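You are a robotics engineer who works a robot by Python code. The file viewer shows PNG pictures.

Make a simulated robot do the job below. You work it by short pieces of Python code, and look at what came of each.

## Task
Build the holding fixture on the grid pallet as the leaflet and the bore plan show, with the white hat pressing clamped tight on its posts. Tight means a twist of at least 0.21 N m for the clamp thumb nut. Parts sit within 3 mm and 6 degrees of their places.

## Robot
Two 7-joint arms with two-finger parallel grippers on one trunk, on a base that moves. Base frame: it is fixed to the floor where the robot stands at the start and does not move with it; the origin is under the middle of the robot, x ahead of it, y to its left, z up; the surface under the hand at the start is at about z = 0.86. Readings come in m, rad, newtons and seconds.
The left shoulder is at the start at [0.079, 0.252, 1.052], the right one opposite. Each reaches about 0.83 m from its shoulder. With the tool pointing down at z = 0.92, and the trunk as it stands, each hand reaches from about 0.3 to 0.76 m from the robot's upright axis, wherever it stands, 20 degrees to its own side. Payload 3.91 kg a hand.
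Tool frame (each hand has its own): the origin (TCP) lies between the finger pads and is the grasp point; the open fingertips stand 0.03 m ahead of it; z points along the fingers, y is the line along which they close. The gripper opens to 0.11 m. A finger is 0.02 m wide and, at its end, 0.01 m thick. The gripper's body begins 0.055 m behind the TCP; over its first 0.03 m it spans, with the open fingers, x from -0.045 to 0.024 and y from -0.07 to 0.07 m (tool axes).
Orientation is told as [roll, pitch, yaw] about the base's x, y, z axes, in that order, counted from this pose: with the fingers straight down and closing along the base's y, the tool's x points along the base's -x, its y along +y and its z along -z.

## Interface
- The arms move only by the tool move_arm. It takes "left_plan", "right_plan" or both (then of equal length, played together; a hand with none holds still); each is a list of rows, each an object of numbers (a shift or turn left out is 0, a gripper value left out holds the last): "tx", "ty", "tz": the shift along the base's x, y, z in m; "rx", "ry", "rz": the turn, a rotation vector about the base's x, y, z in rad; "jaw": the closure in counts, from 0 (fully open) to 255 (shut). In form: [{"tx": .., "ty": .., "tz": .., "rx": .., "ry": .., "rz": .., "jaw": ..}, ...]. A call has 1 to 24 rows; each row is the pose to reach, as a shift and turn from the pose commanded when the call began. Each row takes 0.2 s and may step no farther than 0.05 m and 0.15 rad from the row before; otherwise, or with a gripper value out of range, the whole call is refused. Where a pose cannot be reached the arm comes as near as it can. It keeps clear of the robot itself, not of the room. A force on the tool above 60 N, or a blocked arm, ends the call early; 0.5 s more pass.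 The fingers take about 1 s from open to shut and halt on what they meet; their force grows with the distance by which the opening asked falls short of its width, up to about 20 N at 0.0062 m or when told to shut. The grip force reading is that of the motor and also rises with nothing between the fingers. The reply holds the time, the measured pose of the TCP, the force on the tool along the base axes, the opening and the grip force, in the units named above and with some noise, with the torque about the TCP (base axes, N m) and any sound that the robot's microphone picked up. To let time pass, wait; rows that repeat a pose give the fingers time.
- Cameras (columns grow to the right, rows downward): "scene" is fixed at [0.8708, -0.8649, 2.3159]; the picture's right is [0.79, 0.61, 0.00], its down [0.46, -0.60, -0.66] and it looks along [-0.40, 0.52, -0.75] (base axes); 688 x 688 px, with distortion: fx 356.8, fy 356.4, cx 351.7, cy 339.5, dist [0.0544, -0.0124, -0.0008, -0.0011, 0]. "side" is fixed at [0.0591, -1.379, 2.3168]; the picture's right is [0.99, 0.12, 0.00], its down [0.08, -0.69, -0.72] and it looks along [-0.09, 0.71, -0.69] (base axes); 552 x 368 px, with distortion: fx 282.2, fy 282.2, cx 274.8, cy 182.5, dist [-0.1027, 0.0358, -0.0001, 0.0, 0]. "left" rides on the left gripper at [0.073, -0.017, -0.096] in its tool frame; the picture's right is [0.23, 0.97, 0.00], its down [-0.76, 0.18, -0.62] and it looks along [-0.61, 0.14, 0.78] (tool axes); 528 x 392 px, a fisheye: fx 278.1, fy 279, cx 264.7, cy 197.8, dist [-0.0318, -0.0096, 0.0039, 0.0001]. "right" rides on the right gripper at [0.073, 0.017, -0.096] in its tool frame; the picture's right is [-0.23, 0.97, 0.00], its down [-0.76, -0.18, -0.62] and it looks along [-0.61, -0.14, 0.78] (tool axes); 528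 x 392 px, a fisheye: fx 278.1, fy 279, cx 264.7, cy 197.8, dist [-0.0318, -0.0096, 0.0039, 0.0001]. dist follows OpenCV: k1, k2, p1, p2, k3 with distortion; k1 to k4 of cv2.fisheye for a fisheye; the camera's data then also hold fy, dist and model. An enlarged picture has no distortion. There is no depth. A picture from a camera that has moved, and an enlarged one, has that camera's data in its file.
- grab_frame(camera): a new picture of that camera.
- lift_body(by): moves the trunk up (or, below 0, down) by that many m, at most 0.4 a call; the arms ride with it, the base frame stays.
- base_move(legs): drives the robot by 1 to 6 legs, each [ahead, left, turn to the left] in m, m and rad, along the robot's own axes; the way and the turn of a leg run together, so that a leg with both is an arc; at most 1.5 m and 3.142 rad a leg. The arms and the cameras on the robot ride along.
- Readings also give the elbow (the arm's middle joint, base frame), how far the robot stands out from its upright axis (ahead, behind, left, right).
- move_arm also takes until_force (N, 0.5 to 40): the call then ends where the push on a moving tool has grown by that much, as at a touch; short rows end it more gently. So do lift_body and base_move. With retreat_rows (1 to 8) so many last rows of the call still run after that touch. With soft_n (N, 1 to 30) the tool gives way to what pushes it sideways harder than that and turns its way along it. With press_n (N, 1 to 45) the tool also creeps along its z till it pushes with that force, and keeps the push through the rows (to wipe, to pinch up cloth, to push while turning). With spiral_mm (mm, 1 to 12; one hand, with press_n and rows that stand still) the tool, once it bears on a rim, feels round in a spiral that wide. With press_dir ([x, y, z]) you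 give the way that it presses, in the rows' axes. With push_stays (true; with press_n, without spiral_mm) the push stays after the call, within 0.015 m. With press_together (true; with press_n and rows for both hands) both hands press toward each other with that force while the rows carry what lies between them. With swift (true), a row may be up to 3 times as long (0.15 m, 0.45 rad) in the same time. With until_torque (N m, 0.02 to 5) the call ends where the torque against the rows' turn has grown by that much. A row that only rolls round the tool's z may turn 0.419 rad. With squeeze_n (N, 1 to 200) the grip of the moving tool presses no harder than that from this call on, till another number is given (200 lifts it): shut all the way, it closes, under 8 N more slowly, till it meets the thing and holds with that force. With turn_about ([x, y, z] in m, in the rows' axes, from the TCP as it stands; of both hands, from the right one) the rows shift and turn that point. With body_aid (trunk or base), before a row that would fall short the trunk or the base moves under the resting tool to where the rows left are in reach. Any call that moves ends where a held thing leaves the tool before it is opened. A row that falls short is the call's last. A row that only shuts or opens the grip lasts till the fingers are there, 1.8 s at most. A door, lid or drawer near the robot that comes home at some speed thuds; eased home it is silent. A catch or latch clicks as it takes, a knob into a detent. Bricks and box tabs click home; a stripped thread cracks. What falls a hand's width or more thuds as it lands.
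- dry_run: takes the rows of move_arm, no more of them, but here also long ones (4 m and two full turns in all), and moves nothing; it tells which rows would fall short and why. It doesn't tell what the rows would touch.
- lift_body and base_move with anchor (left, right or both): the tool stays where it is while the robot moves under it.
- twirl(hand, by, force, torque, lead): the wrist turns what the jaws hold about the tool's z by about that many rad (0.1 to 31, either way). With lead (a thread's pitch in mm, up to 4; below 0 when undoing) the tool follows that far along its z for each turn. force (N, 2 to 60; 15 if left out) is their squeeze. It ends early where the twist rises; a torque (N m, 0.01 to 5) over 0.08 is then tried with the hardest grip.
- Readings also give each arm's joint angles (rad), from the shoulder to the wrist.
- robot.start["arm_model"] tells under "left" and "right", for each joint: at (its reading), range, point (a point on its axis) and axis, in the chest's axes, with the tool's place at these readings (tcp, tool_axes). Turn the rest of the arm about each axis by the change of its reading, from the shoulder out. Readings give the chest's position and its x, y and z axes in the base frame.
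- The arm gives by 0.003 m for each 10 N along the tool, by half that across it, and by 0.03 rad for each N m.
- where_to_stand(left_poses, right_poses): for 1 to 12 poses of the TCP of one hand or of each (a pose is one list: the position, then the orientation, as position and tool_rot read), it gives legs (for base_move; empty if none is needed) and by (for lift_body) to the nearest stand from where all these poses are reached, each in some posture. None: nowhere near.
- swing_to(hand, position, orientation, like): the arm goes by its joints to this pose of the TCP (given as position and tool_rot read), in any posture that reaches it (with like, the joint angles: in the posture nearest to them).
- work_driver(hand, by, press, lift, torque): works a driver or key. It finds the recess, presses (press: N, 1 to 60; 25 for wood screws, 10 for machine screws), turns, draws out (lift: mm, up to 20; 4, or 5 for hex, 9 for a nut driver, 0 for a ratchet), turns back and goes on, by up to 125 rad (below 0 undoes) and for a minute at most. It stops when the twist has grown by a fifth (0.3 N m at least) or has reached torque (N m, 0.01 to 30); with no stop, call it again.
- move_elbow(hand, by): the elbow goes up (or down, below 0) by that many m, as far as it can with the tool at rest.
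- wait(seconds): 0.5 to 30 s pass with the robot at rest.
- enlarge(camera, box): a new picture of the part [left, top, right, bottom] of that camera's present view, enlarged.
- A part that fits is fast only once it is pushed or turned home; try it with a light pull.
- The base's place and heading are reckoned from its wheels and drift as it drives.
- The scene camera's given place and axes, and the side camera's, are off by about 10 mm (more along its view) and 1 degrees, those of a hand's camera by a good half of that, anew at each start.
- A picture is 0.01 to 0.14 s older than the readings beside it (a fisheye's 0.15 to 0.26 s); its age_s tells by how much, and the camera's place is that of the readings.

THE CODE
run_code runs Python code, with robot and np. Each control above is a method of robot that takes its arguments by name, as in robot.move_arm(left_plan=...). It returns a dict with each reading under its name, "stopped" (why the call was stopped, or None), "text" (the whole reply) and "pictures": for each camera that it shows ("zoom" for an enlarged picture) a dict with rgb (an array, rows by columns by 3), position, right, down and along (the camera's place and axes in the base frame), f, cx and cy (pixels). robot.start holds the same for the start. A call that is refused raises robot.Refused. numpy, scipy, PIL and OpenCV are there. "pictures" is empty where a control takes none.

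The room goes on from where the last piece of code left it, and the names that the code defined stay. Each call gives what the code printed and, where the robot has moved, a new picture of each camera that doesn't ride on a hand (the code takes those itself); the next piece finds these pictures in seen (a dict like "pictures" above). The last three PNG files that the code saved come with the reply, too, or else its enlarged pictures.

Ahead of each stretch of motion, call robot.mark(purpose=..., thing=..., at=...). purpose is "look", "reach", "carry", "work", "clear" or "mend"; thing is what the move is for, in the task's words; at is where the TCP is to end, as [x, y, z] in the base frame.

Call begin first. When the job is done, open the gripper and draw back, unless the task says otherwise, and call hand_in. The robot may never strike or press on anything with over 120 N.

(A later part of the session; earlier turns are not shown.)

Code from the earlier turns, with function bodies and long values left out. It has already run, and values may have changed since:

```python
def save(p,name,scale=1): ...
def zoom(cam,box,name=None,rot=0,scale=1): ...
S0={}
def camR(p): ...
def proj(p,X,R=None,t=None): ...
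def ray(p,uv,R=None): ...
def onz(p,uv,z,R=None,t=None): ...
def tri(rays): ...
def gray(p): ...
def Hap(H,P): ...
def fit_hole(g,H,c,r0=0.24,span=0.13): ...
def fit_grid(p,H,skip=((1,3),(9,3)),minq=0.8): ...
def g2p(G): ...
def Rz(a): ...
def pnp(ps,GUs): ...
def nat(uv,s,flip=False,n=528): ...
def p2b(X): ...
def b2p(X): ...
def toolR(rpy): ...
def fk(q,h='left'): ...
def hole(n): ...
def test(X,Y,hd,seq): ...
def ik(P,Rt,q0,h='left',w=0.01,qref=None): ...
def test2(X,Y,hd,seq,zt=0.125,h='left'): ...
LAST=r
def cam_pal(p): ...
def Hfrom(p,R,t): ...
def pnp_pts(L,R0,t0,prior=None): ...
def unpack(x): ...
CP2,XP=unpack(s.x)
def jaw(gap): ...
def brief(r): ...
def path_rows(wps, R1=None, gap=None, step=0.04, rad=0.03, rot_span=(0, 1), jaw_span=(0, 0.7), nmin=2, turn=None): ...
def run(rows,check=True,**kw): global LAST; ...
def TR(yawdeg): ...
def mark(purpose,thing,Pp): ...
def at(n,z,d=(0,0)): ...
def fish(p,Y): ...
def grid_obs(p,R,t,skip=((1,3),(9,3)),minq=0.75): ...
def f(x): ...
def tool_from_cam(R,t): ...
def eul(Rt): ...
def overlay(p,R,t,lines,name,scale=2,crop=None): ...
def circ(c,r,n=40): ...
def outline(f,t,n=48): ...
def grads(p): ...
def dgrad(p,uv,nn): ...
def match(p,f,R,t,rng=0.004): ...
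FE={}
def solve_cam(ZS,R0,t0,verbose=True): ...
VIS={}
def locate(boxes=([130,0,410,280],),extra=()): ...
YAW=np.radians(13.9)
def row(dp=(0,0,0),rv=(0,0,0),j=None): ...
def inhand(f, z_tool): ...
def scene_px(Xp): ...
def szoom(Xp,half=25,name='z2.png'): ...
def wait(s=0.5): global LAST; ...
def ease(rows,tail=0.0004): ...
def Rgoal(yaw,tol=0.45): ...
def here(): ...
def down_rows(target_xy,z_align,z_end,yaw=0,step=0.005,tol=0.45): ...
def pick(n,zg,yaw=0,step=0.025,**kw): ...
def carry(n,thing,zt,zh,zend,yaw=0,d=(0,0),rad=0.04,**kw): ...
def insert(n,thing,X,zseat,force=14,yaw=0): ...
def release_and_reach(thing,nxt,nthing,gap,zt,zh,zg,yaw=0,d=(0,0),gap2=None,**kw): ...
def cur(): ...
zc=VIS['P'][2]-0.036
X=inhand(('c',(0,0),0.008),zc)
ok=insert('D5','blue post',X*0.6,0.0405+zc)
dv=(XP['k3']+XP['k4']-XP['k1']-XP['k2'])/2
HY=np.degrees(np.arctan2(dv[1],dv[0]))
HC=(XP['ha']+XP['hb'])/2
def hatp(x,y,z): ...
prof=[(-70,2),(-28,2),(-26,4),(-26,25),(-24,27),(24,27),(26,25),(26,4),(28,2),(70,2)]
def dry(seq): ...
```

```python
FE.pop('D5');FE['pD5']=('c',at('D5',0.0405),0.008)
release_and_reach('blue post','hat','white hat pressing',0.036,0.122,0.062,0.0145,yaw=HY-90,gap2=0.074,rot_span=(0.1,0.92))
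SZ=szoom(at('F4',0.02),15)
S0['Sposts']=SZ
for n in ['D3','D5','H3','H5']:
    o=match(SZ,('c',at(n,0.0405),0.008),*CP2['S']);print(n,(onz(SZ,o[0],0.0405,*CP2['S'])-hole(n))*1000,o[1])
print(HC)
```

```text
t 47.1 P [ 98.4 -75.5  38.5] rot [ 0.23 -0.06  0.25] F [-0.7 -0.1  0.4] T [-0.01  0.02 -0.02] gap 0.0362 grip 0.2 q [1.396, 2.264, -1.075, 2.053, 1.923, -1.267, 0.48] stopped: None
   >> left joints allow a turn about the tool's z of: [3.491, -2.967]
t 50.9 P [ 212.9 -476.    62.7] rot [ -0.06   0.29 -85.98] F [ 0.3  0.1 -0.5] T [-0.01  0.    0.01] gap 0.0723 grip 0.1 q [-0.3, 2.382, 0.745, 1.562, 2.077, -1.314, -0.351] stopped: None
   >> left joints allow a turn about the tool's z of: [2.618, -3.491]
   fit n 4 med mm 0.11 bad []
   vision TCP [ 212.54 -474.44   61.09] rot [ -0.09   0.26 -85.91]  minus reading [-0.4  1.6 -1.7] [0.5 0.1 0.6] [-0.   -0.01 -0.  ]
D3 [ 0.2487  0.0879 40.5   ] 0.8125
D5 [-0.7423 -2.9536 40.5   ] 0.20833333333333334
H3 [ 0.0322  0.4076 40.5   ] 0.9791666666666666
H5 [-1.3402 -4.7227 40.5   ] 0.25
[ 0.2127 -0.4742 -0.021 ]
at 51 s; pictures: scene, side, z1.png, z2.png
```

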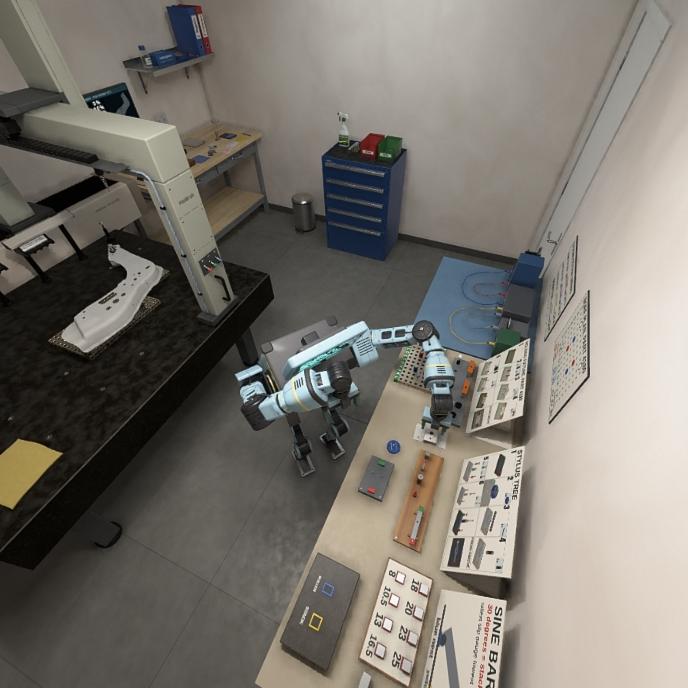

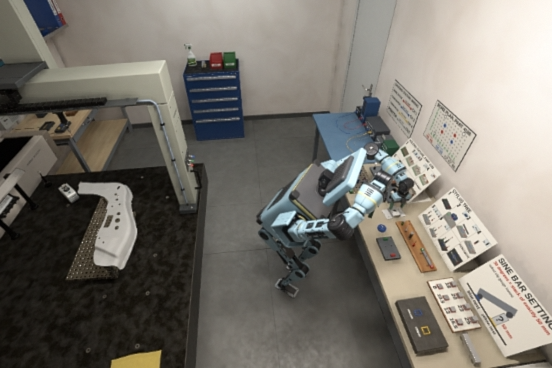

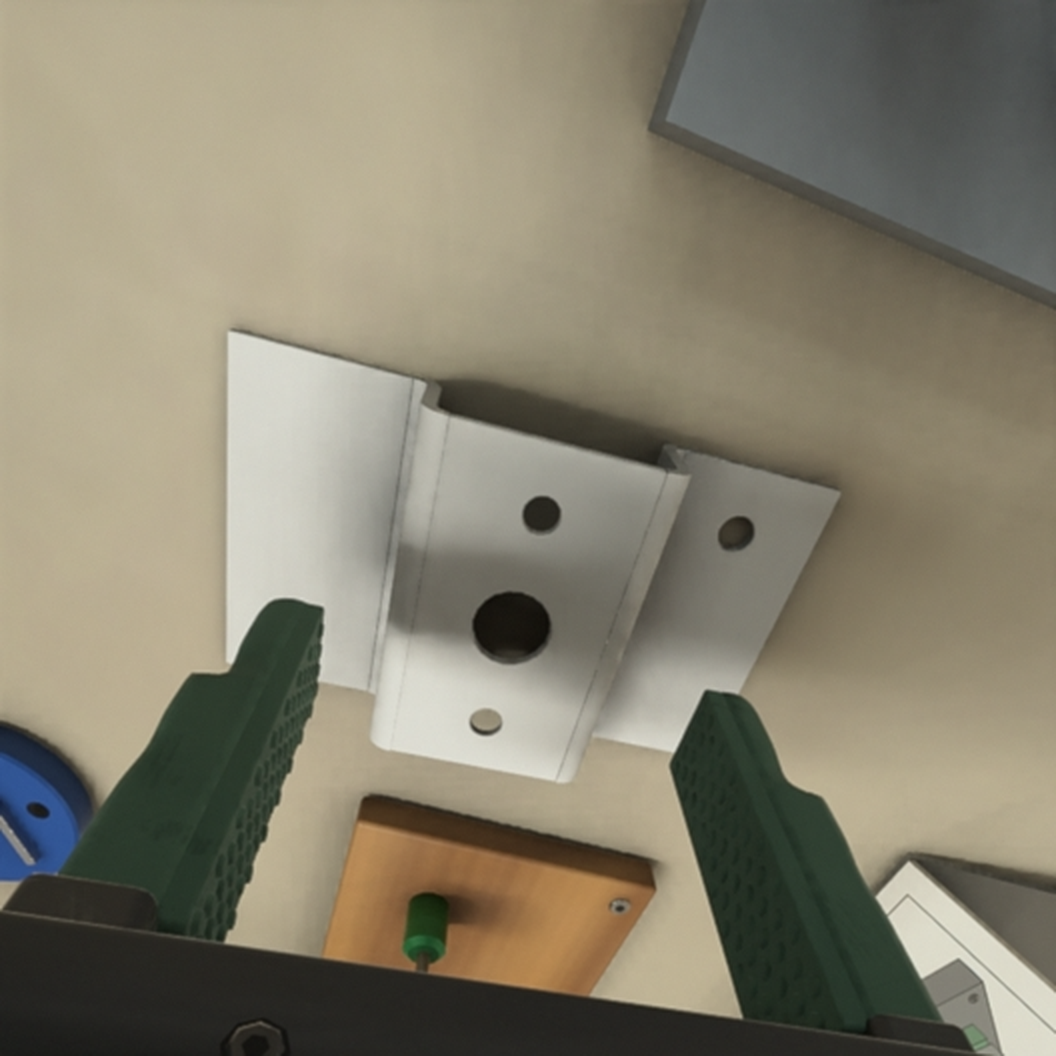

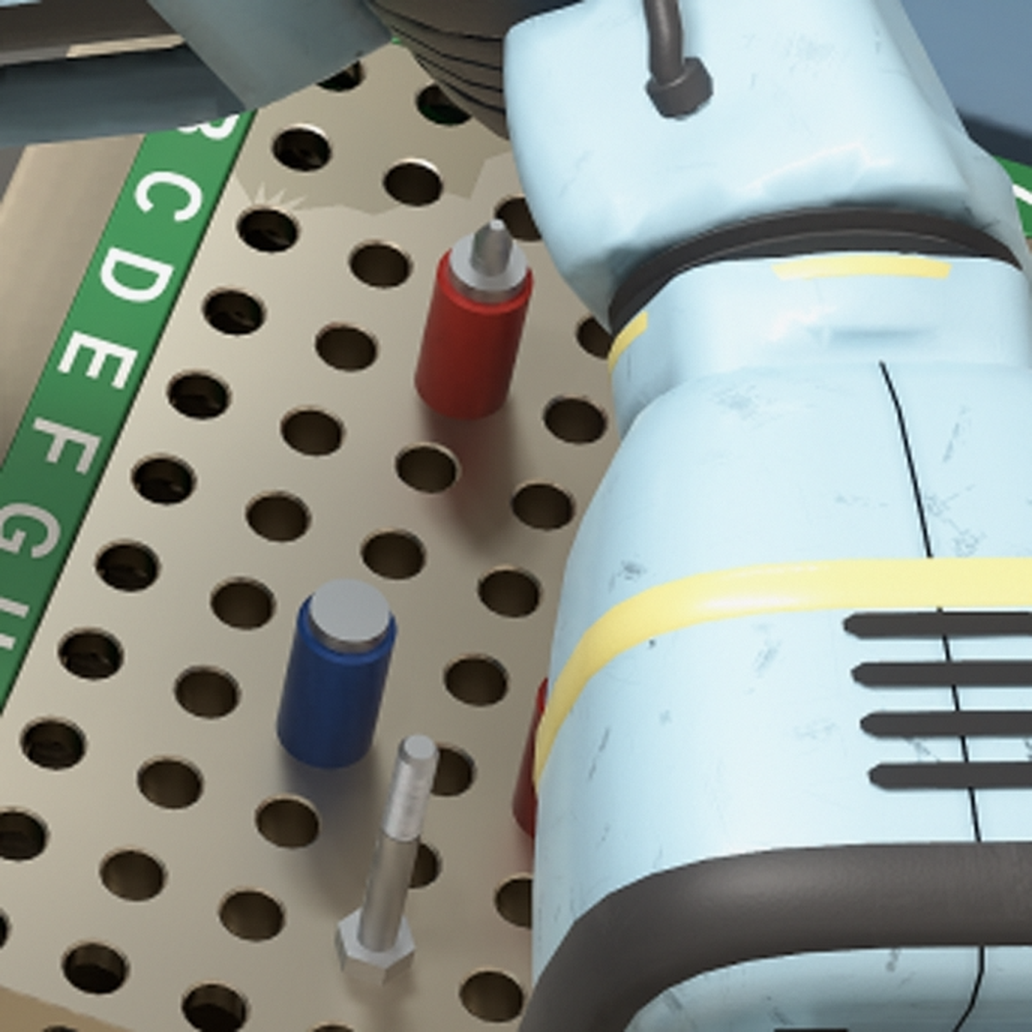

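```python
pick('hat',0.015,yaw=HY-90,step=0.02)
save(VIS['Z'][0],'z1.png',2)
HF={n:FE[n] for n in ['ha','hb','hc','hs1','hs2']}
# hat features in the tool frame
HT={n:VIS['Rt'].T@(XP[n]-VIS['P']) for n in ['ha','hb','hc','hs1','hs2','k1','k2','k3','k4']}
print({n:(v*1000).round(2) for n,v in HT.items()})
ZH0=VIS['Z'][0];CAMH=(VIS['R'],VIS['t'])
overlay(ZH0,*CAMH,[[XP[k] for k in ['k1','k2','k4','k3','k1']]]+[circ(f_[1],f_[2]) for f_ in HF.values()],'z1.png')
```

```text
t 52.1 P [ 212.2 -474.3   35.3] rot [ -0.17   0.29 -85.86] F [-0.1 -0.1 -0.7] T [ 0.03 -0.02 -0.02] gap 0.0723 grip 0.0 q [-0.339, 2.379, 0.731, 1.581, 2.053, -1.26, -0.335] stopped: stopped in row 4 (left hand): the force on the tool passed its limit at 86 N (the readings are from after the stop); the commanded pose is now the measured one
   >> left joints allow a turn about the tool's z of: [2.618, -3.491]
   >> stops so far: 1, the hardest at 86 N
   >> stopped in row 4 (left hand): the force on the tool passed its limit at 86 N (the readings are from after the stop); the commanded pose is now the measured one
t 53.0 P [ 212.2 -474.3   35.3] rot [ -0.06   0.29 -85.86] F [0. 1. 0.] T [-0.01  0.01 -0.01] gap 0.0 grip 13.8 q [-0.339, 2.379, 0.73, 1.581, 2.053, -1.258, -0.335] stopped: None
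   >> left joints allow a turn about the tool's z of: [2.618, -3.491]
   >> stops so far: 1, the hardest at 86 N
numpy/_core/fromnumeric.py:3860: RuntimeWarning: Mean of empty slice.
  return _methods._mean(a, axis=axis, dtype=dtype,
numpy/_core/_methods.py:144: RuntimeWarning: invalid value encountered in scalar divide
  ret = ret.dtype.type(ret / rcount)
   fit n 0 med mm nan bad []
   vision TCP [ 211.91 -473.71   35.12] rot [ -0.02   0.24 -85.83]  minus reading [-0.3  0.6 -0.2] [ 0.3 -0.6  0.2] [-0.  0. -0.]
{'ha': array([-25.73, -49.19,  56.09]), 'hb': array([24.1 , 50.78, 56.2 ]), 'hc': array([-0.54,  0.75, 31.25]), 'hs1': array([25.41,  0.93, 31.56]), 'hs2': array([-26.7 ,   0.82,  31.2 ]), 'k1': array([ 39.1 , -68.77,  57.45]), 'k2': array([-40.61, -68.8 ,  56.68]), 'k3': array([38.87, 70.47, 56.4 ]), 'k4': array([-40.65,  70.64,  55.98])}
at 53 s; hardest force stop 86 N; pictures: scene, side, z1.png
```

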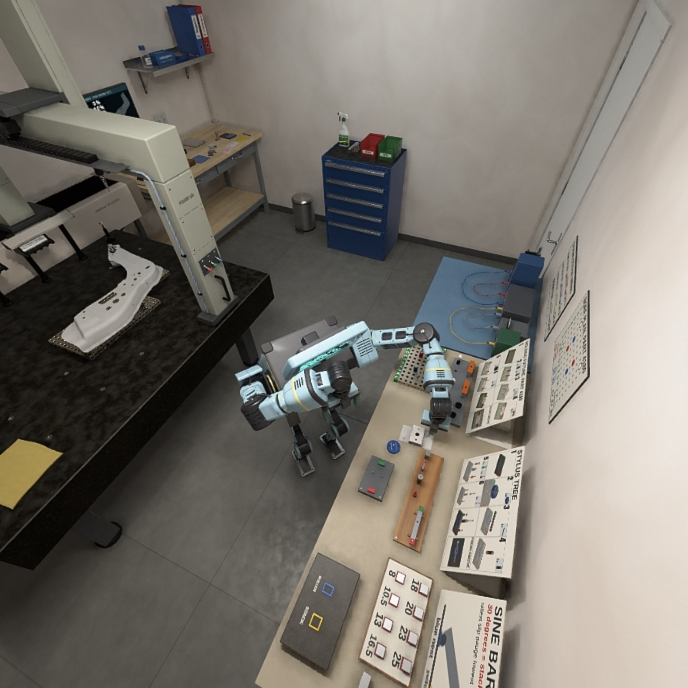

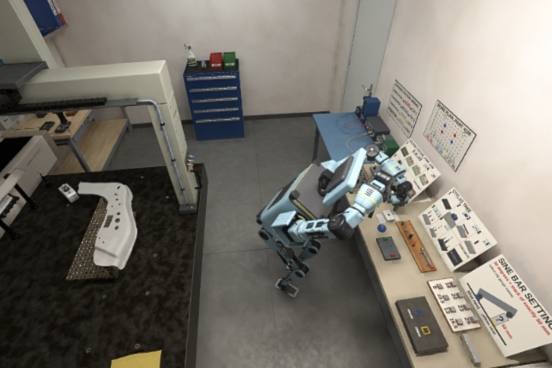

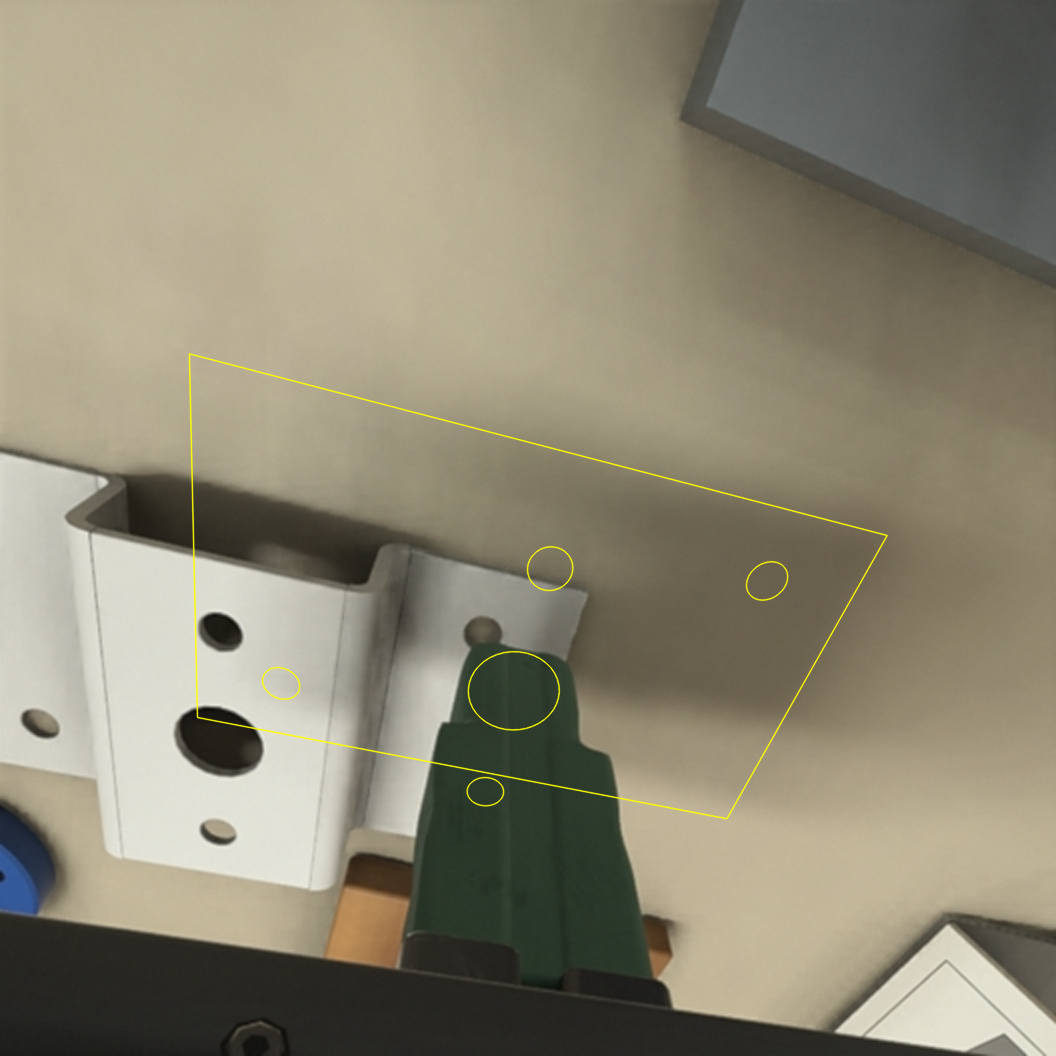

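```python
for n in HF: FE.pop(n,None)
SH=zoom('scene',[375,395,465,485],'z2.png',0,1.5)
p=robot.grab_frame(camera='left')['pictures']['left'];save(p,'l.png',2)
ZL=zoom('left',[60,60,300,280],'z1.png',0,2)
print(LAST['text'])
```

```text
time: 53.0
left_position: [0.7101, -0.064, 0.9183]
left_tool_rot: [-0.001, 0.005, -1.256]
left_wrist_force: [-0.2, 1.0, 0.0]
left_mean force: [-0.16, 0.08, 0.28]
left_ft_torque: [-0.01, 0.01, -0.01]
left_finger_gap: 0.0
left_gripper_force: 13.8
left_joint angles: [-0.339, 2.379, 0.73, 1.581, 2.053, -1.258, -0.335]
left_elbow: [0.5066, 0.1528, 1.1885]
right_position: [0.4532, -0.3587, 1.2295]
right_tool_rot: [0.0, -0.001, -0.379]
right_wrist_force: [0.3, 0.1, 1.1]
right_mean force: [0.23, 0.22, -0.12]
right_ft_torque: [-0.01, -0.01, -0.01]
right_finger_gap: 0.11
right_gripper_force: 0.0
right_joint angles: [2.854, 0.178, -1.414, 1.248, -0.941, 2.009, -1.869]
right_elbow: [0.2664, -0.5556, 1.2723]
left joints allow a turn about the tool's z of: [2.618, -3.491]
trunk travel left (down, up): [-0.315, 0.2]
robot x, y, heading: [0.0652, -0.1743, -0.38]
stands out: [0.619, 0.313, 0.548, 0.353]
chest position: [0.1214, -0.1939, 1.0637]
chest axes: [[0.7807, -0.311, -0.542], [0.3701, 0.929, 0.0], [0.5035, -0.2006, 0.8404]]
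stops so far: 1, the hardest at 86 N
at 53 s; pictures: z2.png, l.png, z1.png
```

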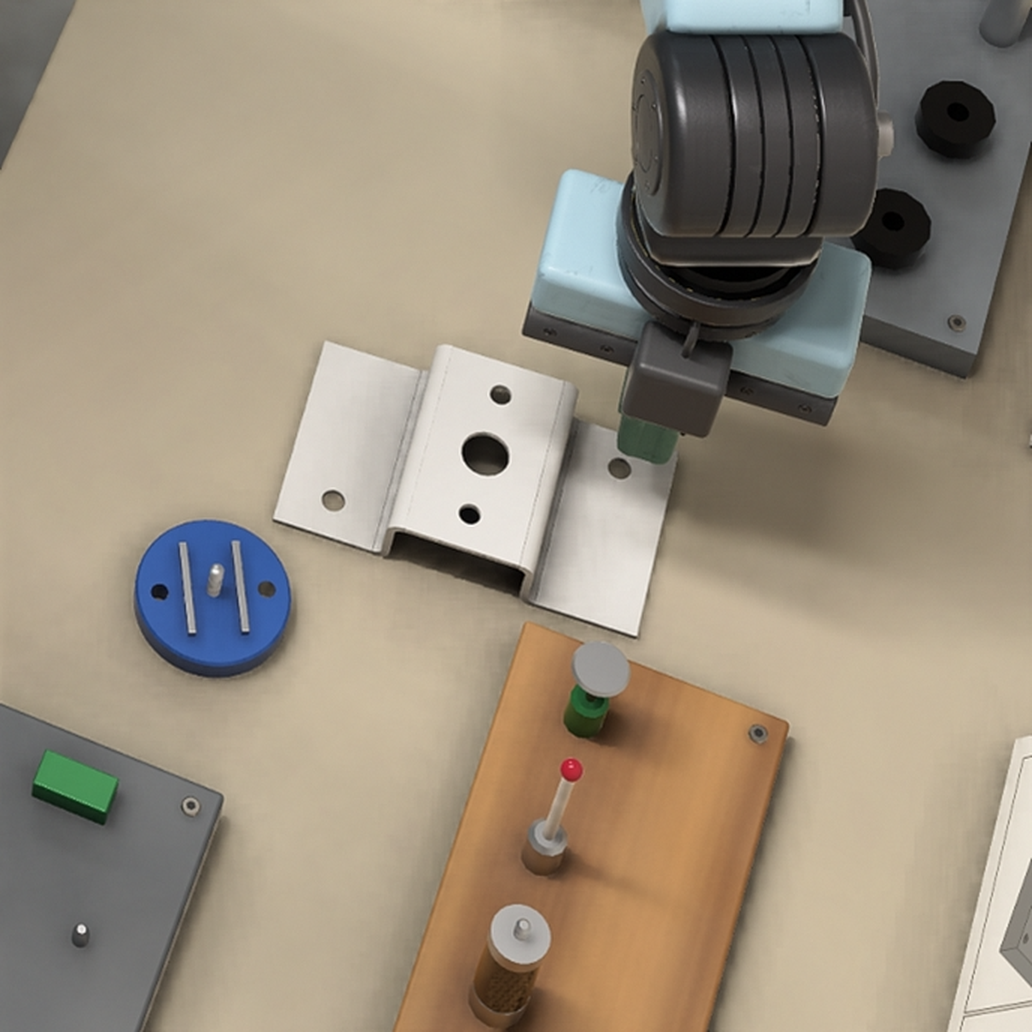

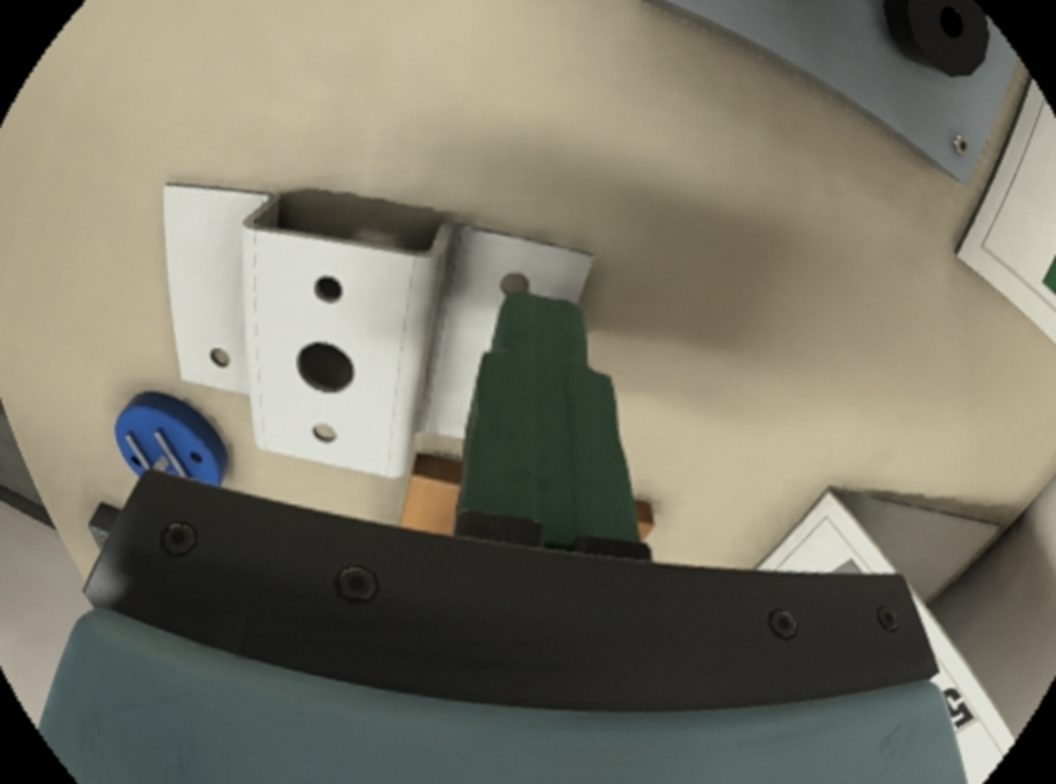

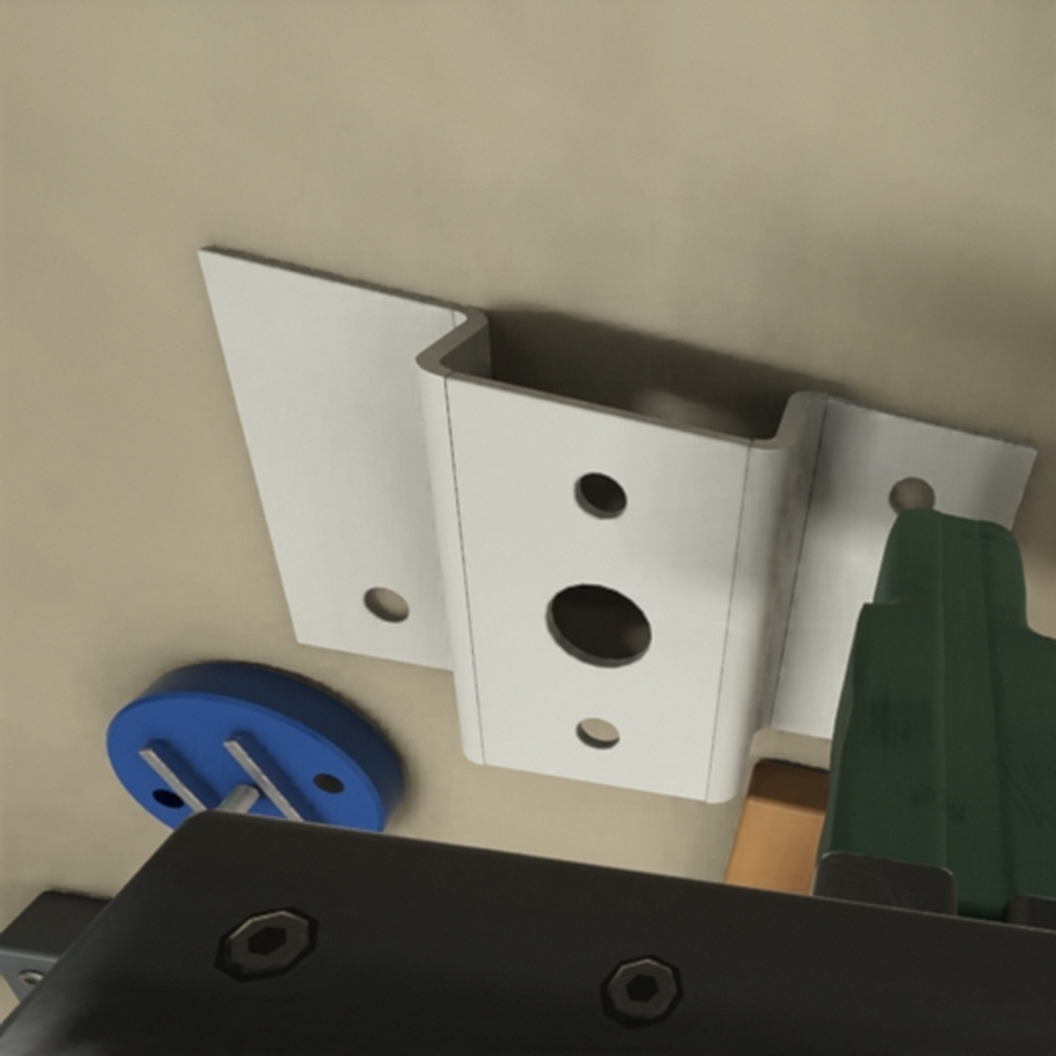

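```python
XP0=dict(XP)
gs=dict(ha=(333,500),hb=(619,467),hc=(485,454),hs1=(501,394),hs2=(469,513))
A=[];B=[]
for n,uv in gs.items():
    X=onz(SH,nat(uv,1.5),XP0[n][2],*CP2['S']);o=match(SH,('c',X,HF[n][2]),*CP2['S'],rng=0.002);X=onz(SH,o[0],XP0[n][2],*CP2['S'])
    o2=match(ZL,('c',X,HF[n][2]),VIS['R'],VIS['t']);X2=onz(ZL,o2[0],X[2],VIS['R'],VIS['t'])
    print(n,((X-XP0[n])*1000).round(1),((X2-XP0[n])*1000).round(1));A.append(XP0[n][:2]);B.append(X[:2])
def rigid2(A,B):
    A=np.array(A);B=np.array(B);a=A-A.mean(0);b=B-B.mean(0)
    th=np.arctan2((a[:,0]*b[:,1]-a[:,1]*b[:,0]).sum(),(a*b).sum());return th,np.r_[B.mean(0)-Rz(th)[:2,:2]@A.mean(0),0]
th,tt=rigid2(A,B);print(np.degrees(th))
for n in ['ha','hb','hc','hs1','hs2','k1','k2','k3','k4','hat']: XP[n]=Rz(th)@XP0[n]+tt
HY2=HY+np.degrees(th);print(XP['hat'],HY2)
for n in HF: FE[n]=('c',XP[n],HF[n][2])
_run=run
def run(rows,check=True,**kw):
    r=_run(rows,check,**kw)
    if r['stopped'] and not any(k in kw for k in ('until_force','until_torque','press_n')): raise RuntimeError('stopped: '+r['stopped'])
    return r
mark('mend','white hat pressing',at('hat',0.048))
P=here()
run(ease(path_rows([p2b([P[0]-0.008,P[1]-0.003,0.056]),p2b(at('hat',0.056)),p2b(at('hat',0.046))],Rgoal(HY2-90),gap=0.076,step=0.022,jaw_span=(0.1,0.9))))
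locate();save(VIS['Z'][0],'z1.png',2)
SH=zoom('scene',[375,395,465,485],'z2.png',0,1.0)
```

```text
ha [-55.3 -30.3   0. ] [-54.9 -29.3   0. ]
hb [-54.6 -31.   -0. ] [-54.4 -30.3  -0. ]
hc [-54.9 -31.   -0. ] [-54.7 -30.2  -0. ]
hs1 [-54.9 -30.5   0. ] [-54.6 -30.2   0. ]
hs2 [-55.4 -30.7  -0. ] [-55.  -29.9  -0. ]
-0.49826686717103563
[ 0.1577 -0.5049  0.    ] 3.6121712037985985
t 54.7 P [ 156.9 -505.1   45.9] rot [ -0.23   0.06 -86.15] F [0.3 0.1 0.4] T [-0.01  0.03  0.  ] gap 0.076 grip 0.2 q [-0.339, 2.398, 0.834, 1.724, 2.018, -1.278, -0.147] stopped: None
   >> left joints allow a turn about the tool's z of: [2.967, -3.142]
   >> stops so far: 1, the hardest at 86 N
   fit n 4 med mm 0.09 bad []
   vision TCP [ 157.21 -506.25   46.73] rot [ -0.18   0.01 -86.19]  minus reading [ 0.3 -1.1  0.8] [-1.2 -1.6  2.6] [ 0.01 -0.01 -0.01]
at 55 s; pictures: scene, side, z1.png, z2.png
```

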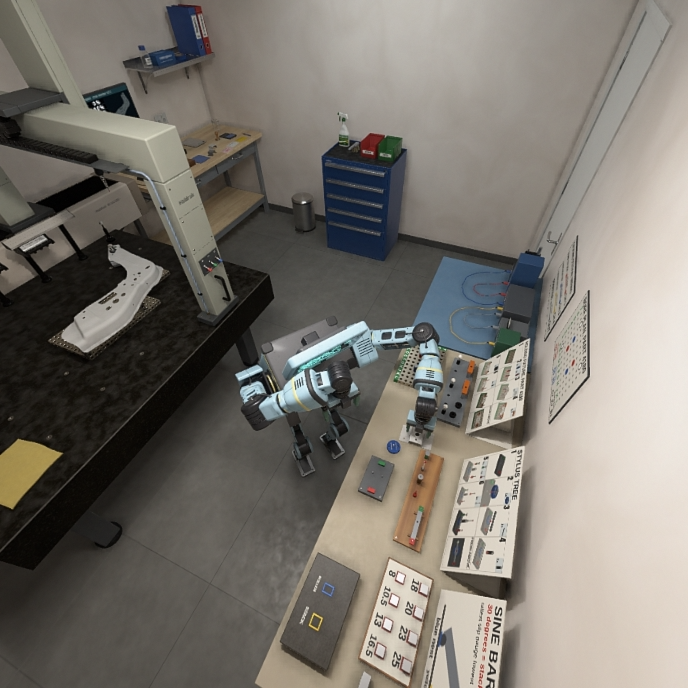

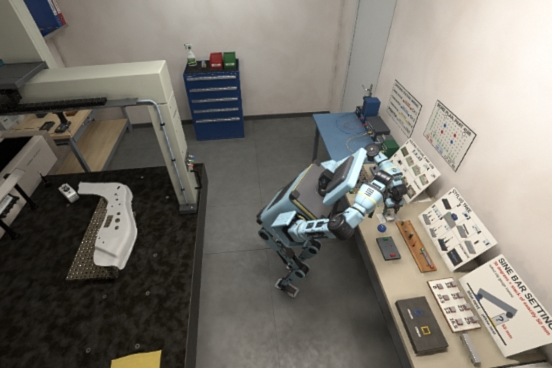

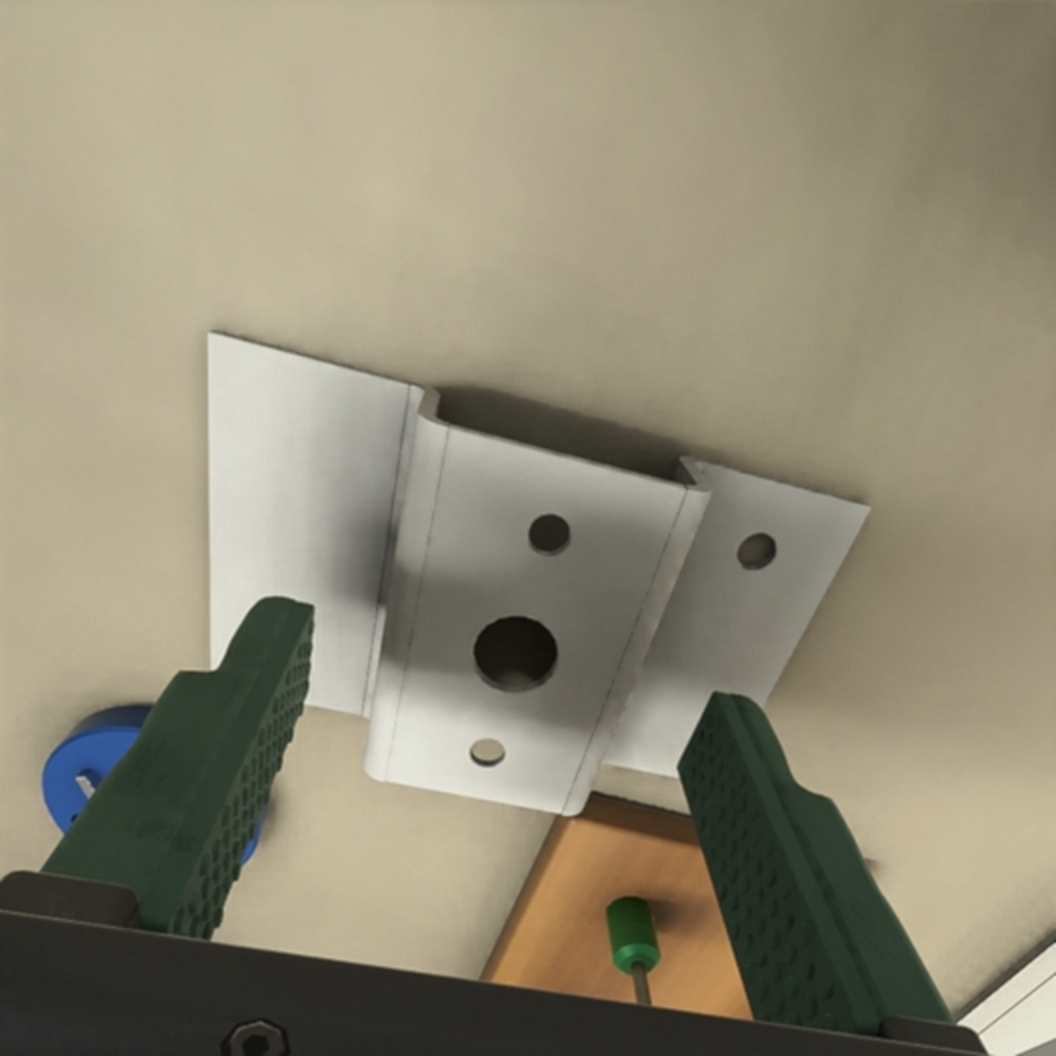

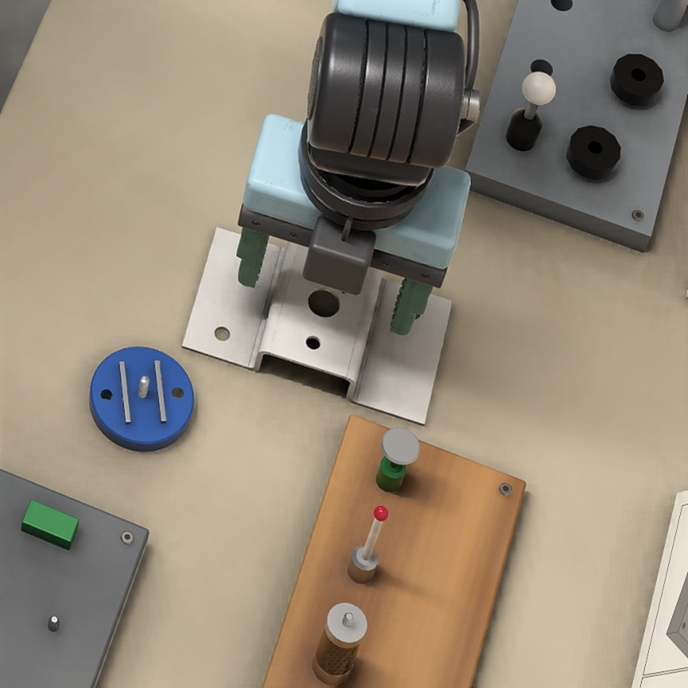

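```python
def pick(n,zg,yaw=0,feat=None,d=(0,0),**kw):
    P=here()
    r=run(down_rows(at(n,0,d),max(zg,P[2]-0.015),zg,yaw),until_force=6)
    if r['stopped']: raise RuntimeError('touched on the way down')
    locate();save(VIS['Z'][0],'z1.png',2)
    o=match(VIS['Z'][0],FE[feat or n],VIS['R'],VIS['t'],0.003)
    if o is None or o[1]<0.6: raise RuntimeError('part not seen between the fingers')
    run([row(j=255)],check=False,**kw)
mark('reach','white hat pressing',at('hat',0.015))
pick('hat',0.015,yaw=HY2-90,feat='hc')
locate()
HT={n:VIS['Rt'].T@(XP[n]-VIS['P']) for n in ['ha','hb','hc','hs1','hs2','k1','k2','k3','k4']}
print({n:(v*1000).round(2) for n,v in HT.items()})
ZH0=VIS['Z'][0];CAMH=(VIS['R'],VIS['t'])
overlay(ZH0,*CAMH,[[XP[k] for k in ['k1','k2','k4','k3','k1']]]+[circ(XP[n],f_[2]) for n,f_ in HF.items()],'z1.png')
```

```text
t 56.6 P [ 156.8 -505.2   13.7] rot [ -0.34   0.06 -86.15] F [ 0.5  0.2 -0.7] T [0.01 0.03 0.05] gap 0.076 grip 0.1 q [-0.386, 2.395, 0.81, 1.742, 1.979, -1.216, -0.134] stopped: None
   >> left joints allow a turn about the tool's z of: [2.967, -3.142]
   >> stops so far: 1, the hardest at 86 N
   fit n 4 med mm 0.17 bad []
   vision TCP [ 158.15 -504.17   14.75] rot [ -0.27   0.01 -86.19]  minus reading [1.4 1.  1. ] [ 0.1  1.1 -0.4] [ 0.   -0.01 -0.01]
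t 57.6 P [ 156.6 -505.3   13.5] rot [ -0.23   0.06 -86.15] F [ 1.4 -0.9  1.4] T [ 0.08  0.26 -0.07] gap 0.0557 grip 19.5 q [-0.386, 2.395, 0.81, 1.742, 1.979, -1.215, -0.134] stopped: None
   >> left joints allow a turn about the tool's z of: [2.967, -3.142]
   >> stops so far: 1, the hardest at 86 N
   fit n 4 med mm 0.15 bad []
   vision TCP [ 157.91 -504.32   14.41] rot [ -0.21   0.01 -86.19]  minus reading [1.3 0.9 0.9] [-0.   1.1 -0.6] [ 0.   -0.01 -0.01]
{'ha': array([-25.39, -50.18,  35.66]), 'hb': array([24.19, 49.9 , 35.23]), 'hc': array([-0.43, -0.27, 10.55]), 'hs1': array([25.52, -0.02, 10.75]), 'hs2': array([-26.59,  -0.26,  10.61]), 'k1': array([ 39.5 , -69.6 ,  36.81]), 'k2': array([-40.22, -69.83,  36.38]), 'k3': array([38.92, 69.63, 35.3 ]), 'k4': array([-40.6 ,  69.61,  35.21])}
at 58 s; pictures: scene, side, z1.png
```

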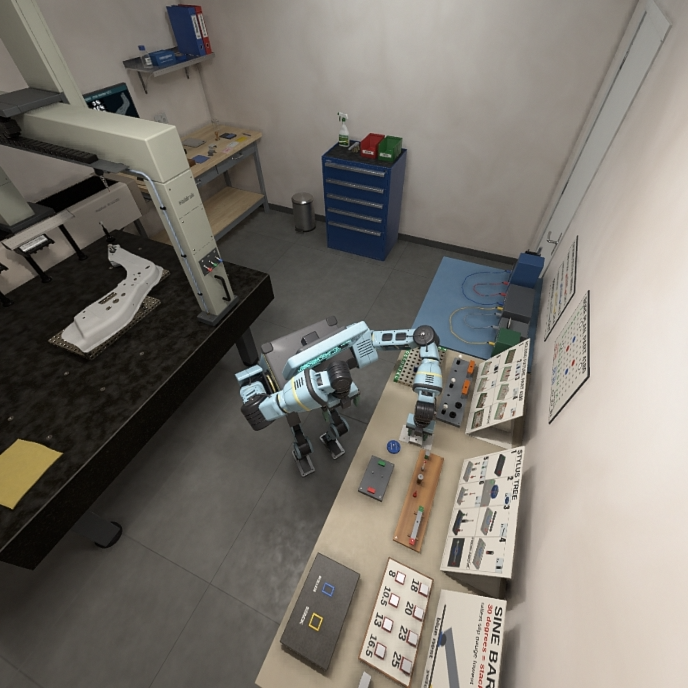

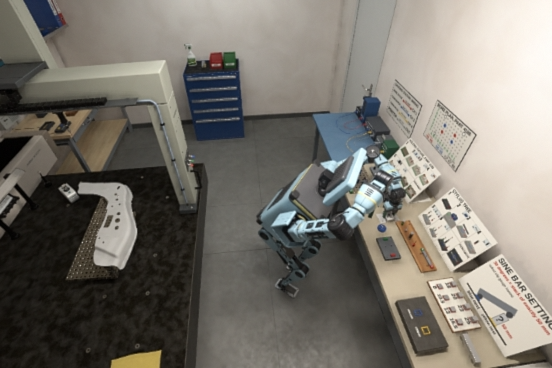

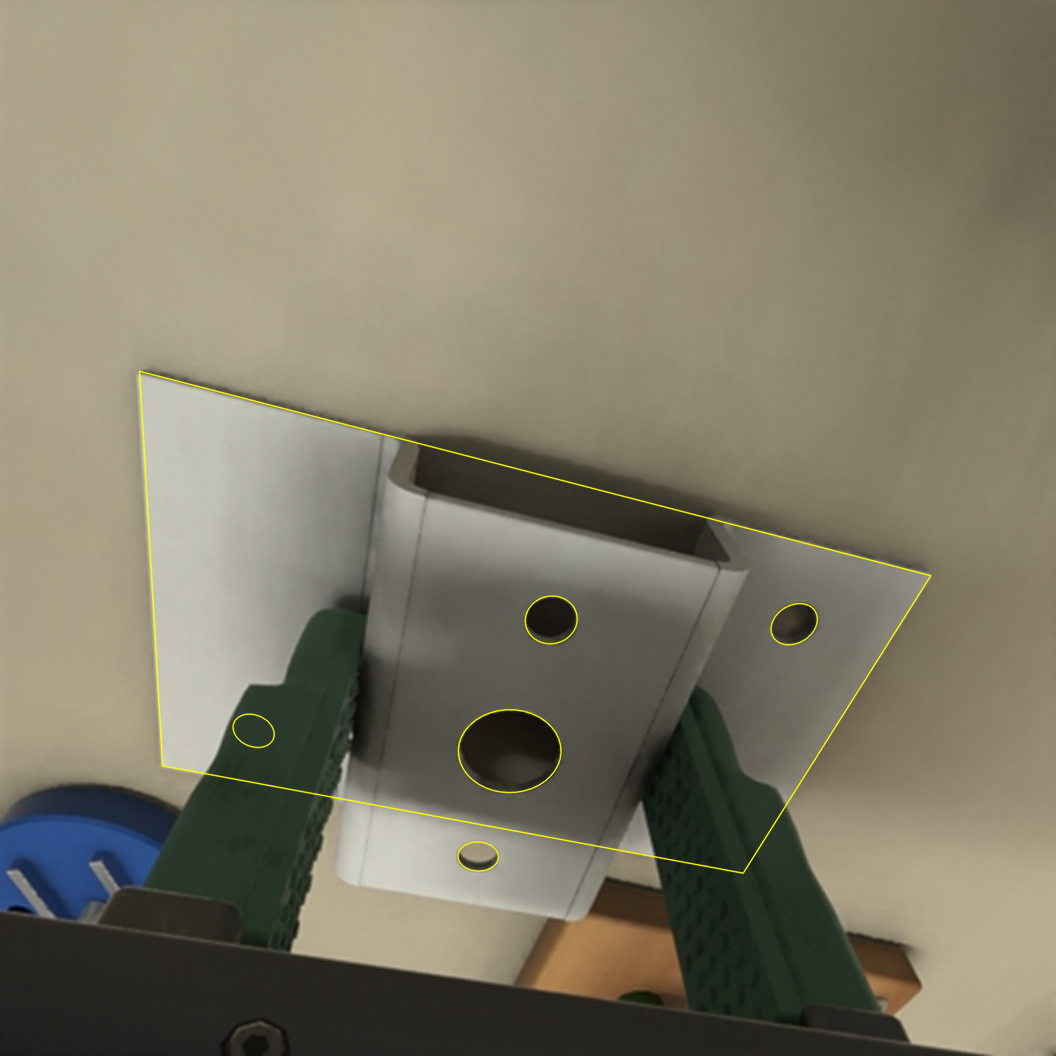

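```python
for n in HF: FE.pop(n,None)
carry('F4','white hat pressing',0.127,0.098,0.078,yaw=0,d=(-0.0006,0.0001),rad=0.035,rot_span=(0.15,0.9))
def hat_now():
    p=VIS['Z'][0];L=[]
    for n in ['hb','hc','hs1','hs2']:
        X=VIS['P']+VIS['Rt']@HT[n];o=match(p,('c',X,HF[n][2]),VIS['R'],VIS['t']);o0=match(ZH0,('c',XP[n],HF[n][2]),*CAMH)
        print(n,(o[0]-o0[0]).round(2),round(o[1],2))
    for n,h in [('hb','D3'),('ha','H5')]: print(n,((VIS['P']+VIS['Rt']@HT[n]-hole(h))*1000).round(2))
hat_now()
SZ=szoom(at('F4',0.04),15)
ZC=zoom('left',[300,110,400,210],'z3.png',0,2)
```

```text
t 62.0 P [  75.  -125.4   97.8] rot [0.11 0.06 0.02] F [-0.1 -0.7 -3.9] T [0.   0.   0.01] gap 0.0557 grip 19.4 q [1.529, 2.232, -0.874, 2.161, 1.972, -1.52, 0.67] stopped: None
   >> left joints allow a turn about the tool's z of: [3.665, -2.618]
   >> stops so far: 1, the hardest at 86 N
   fit n 31 med mm 0.16 bad [('F1', 0.7)]
   vision TCP [  75.46 -124.34   99.04] rot [0.11 0.03 0.06]  minus reading [0.5 1.1 1.2] [ 0.5 -0.1  1.5] [-0.01 -0.04 -0.01]
hb [ 0.32 -0.33] 1.0
hc [ 0.01 -0.74] 1.0
hs1 [-0.25 -0.37] 1.0
hs2 [ 0.28 -0.24] 0.94
hb [ 1.19  0.6  63.92]
ha [ 0.88  0.57 63.27]
at 62 s; pictures: scene, side, z1.png, z2.png, z3.png
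```

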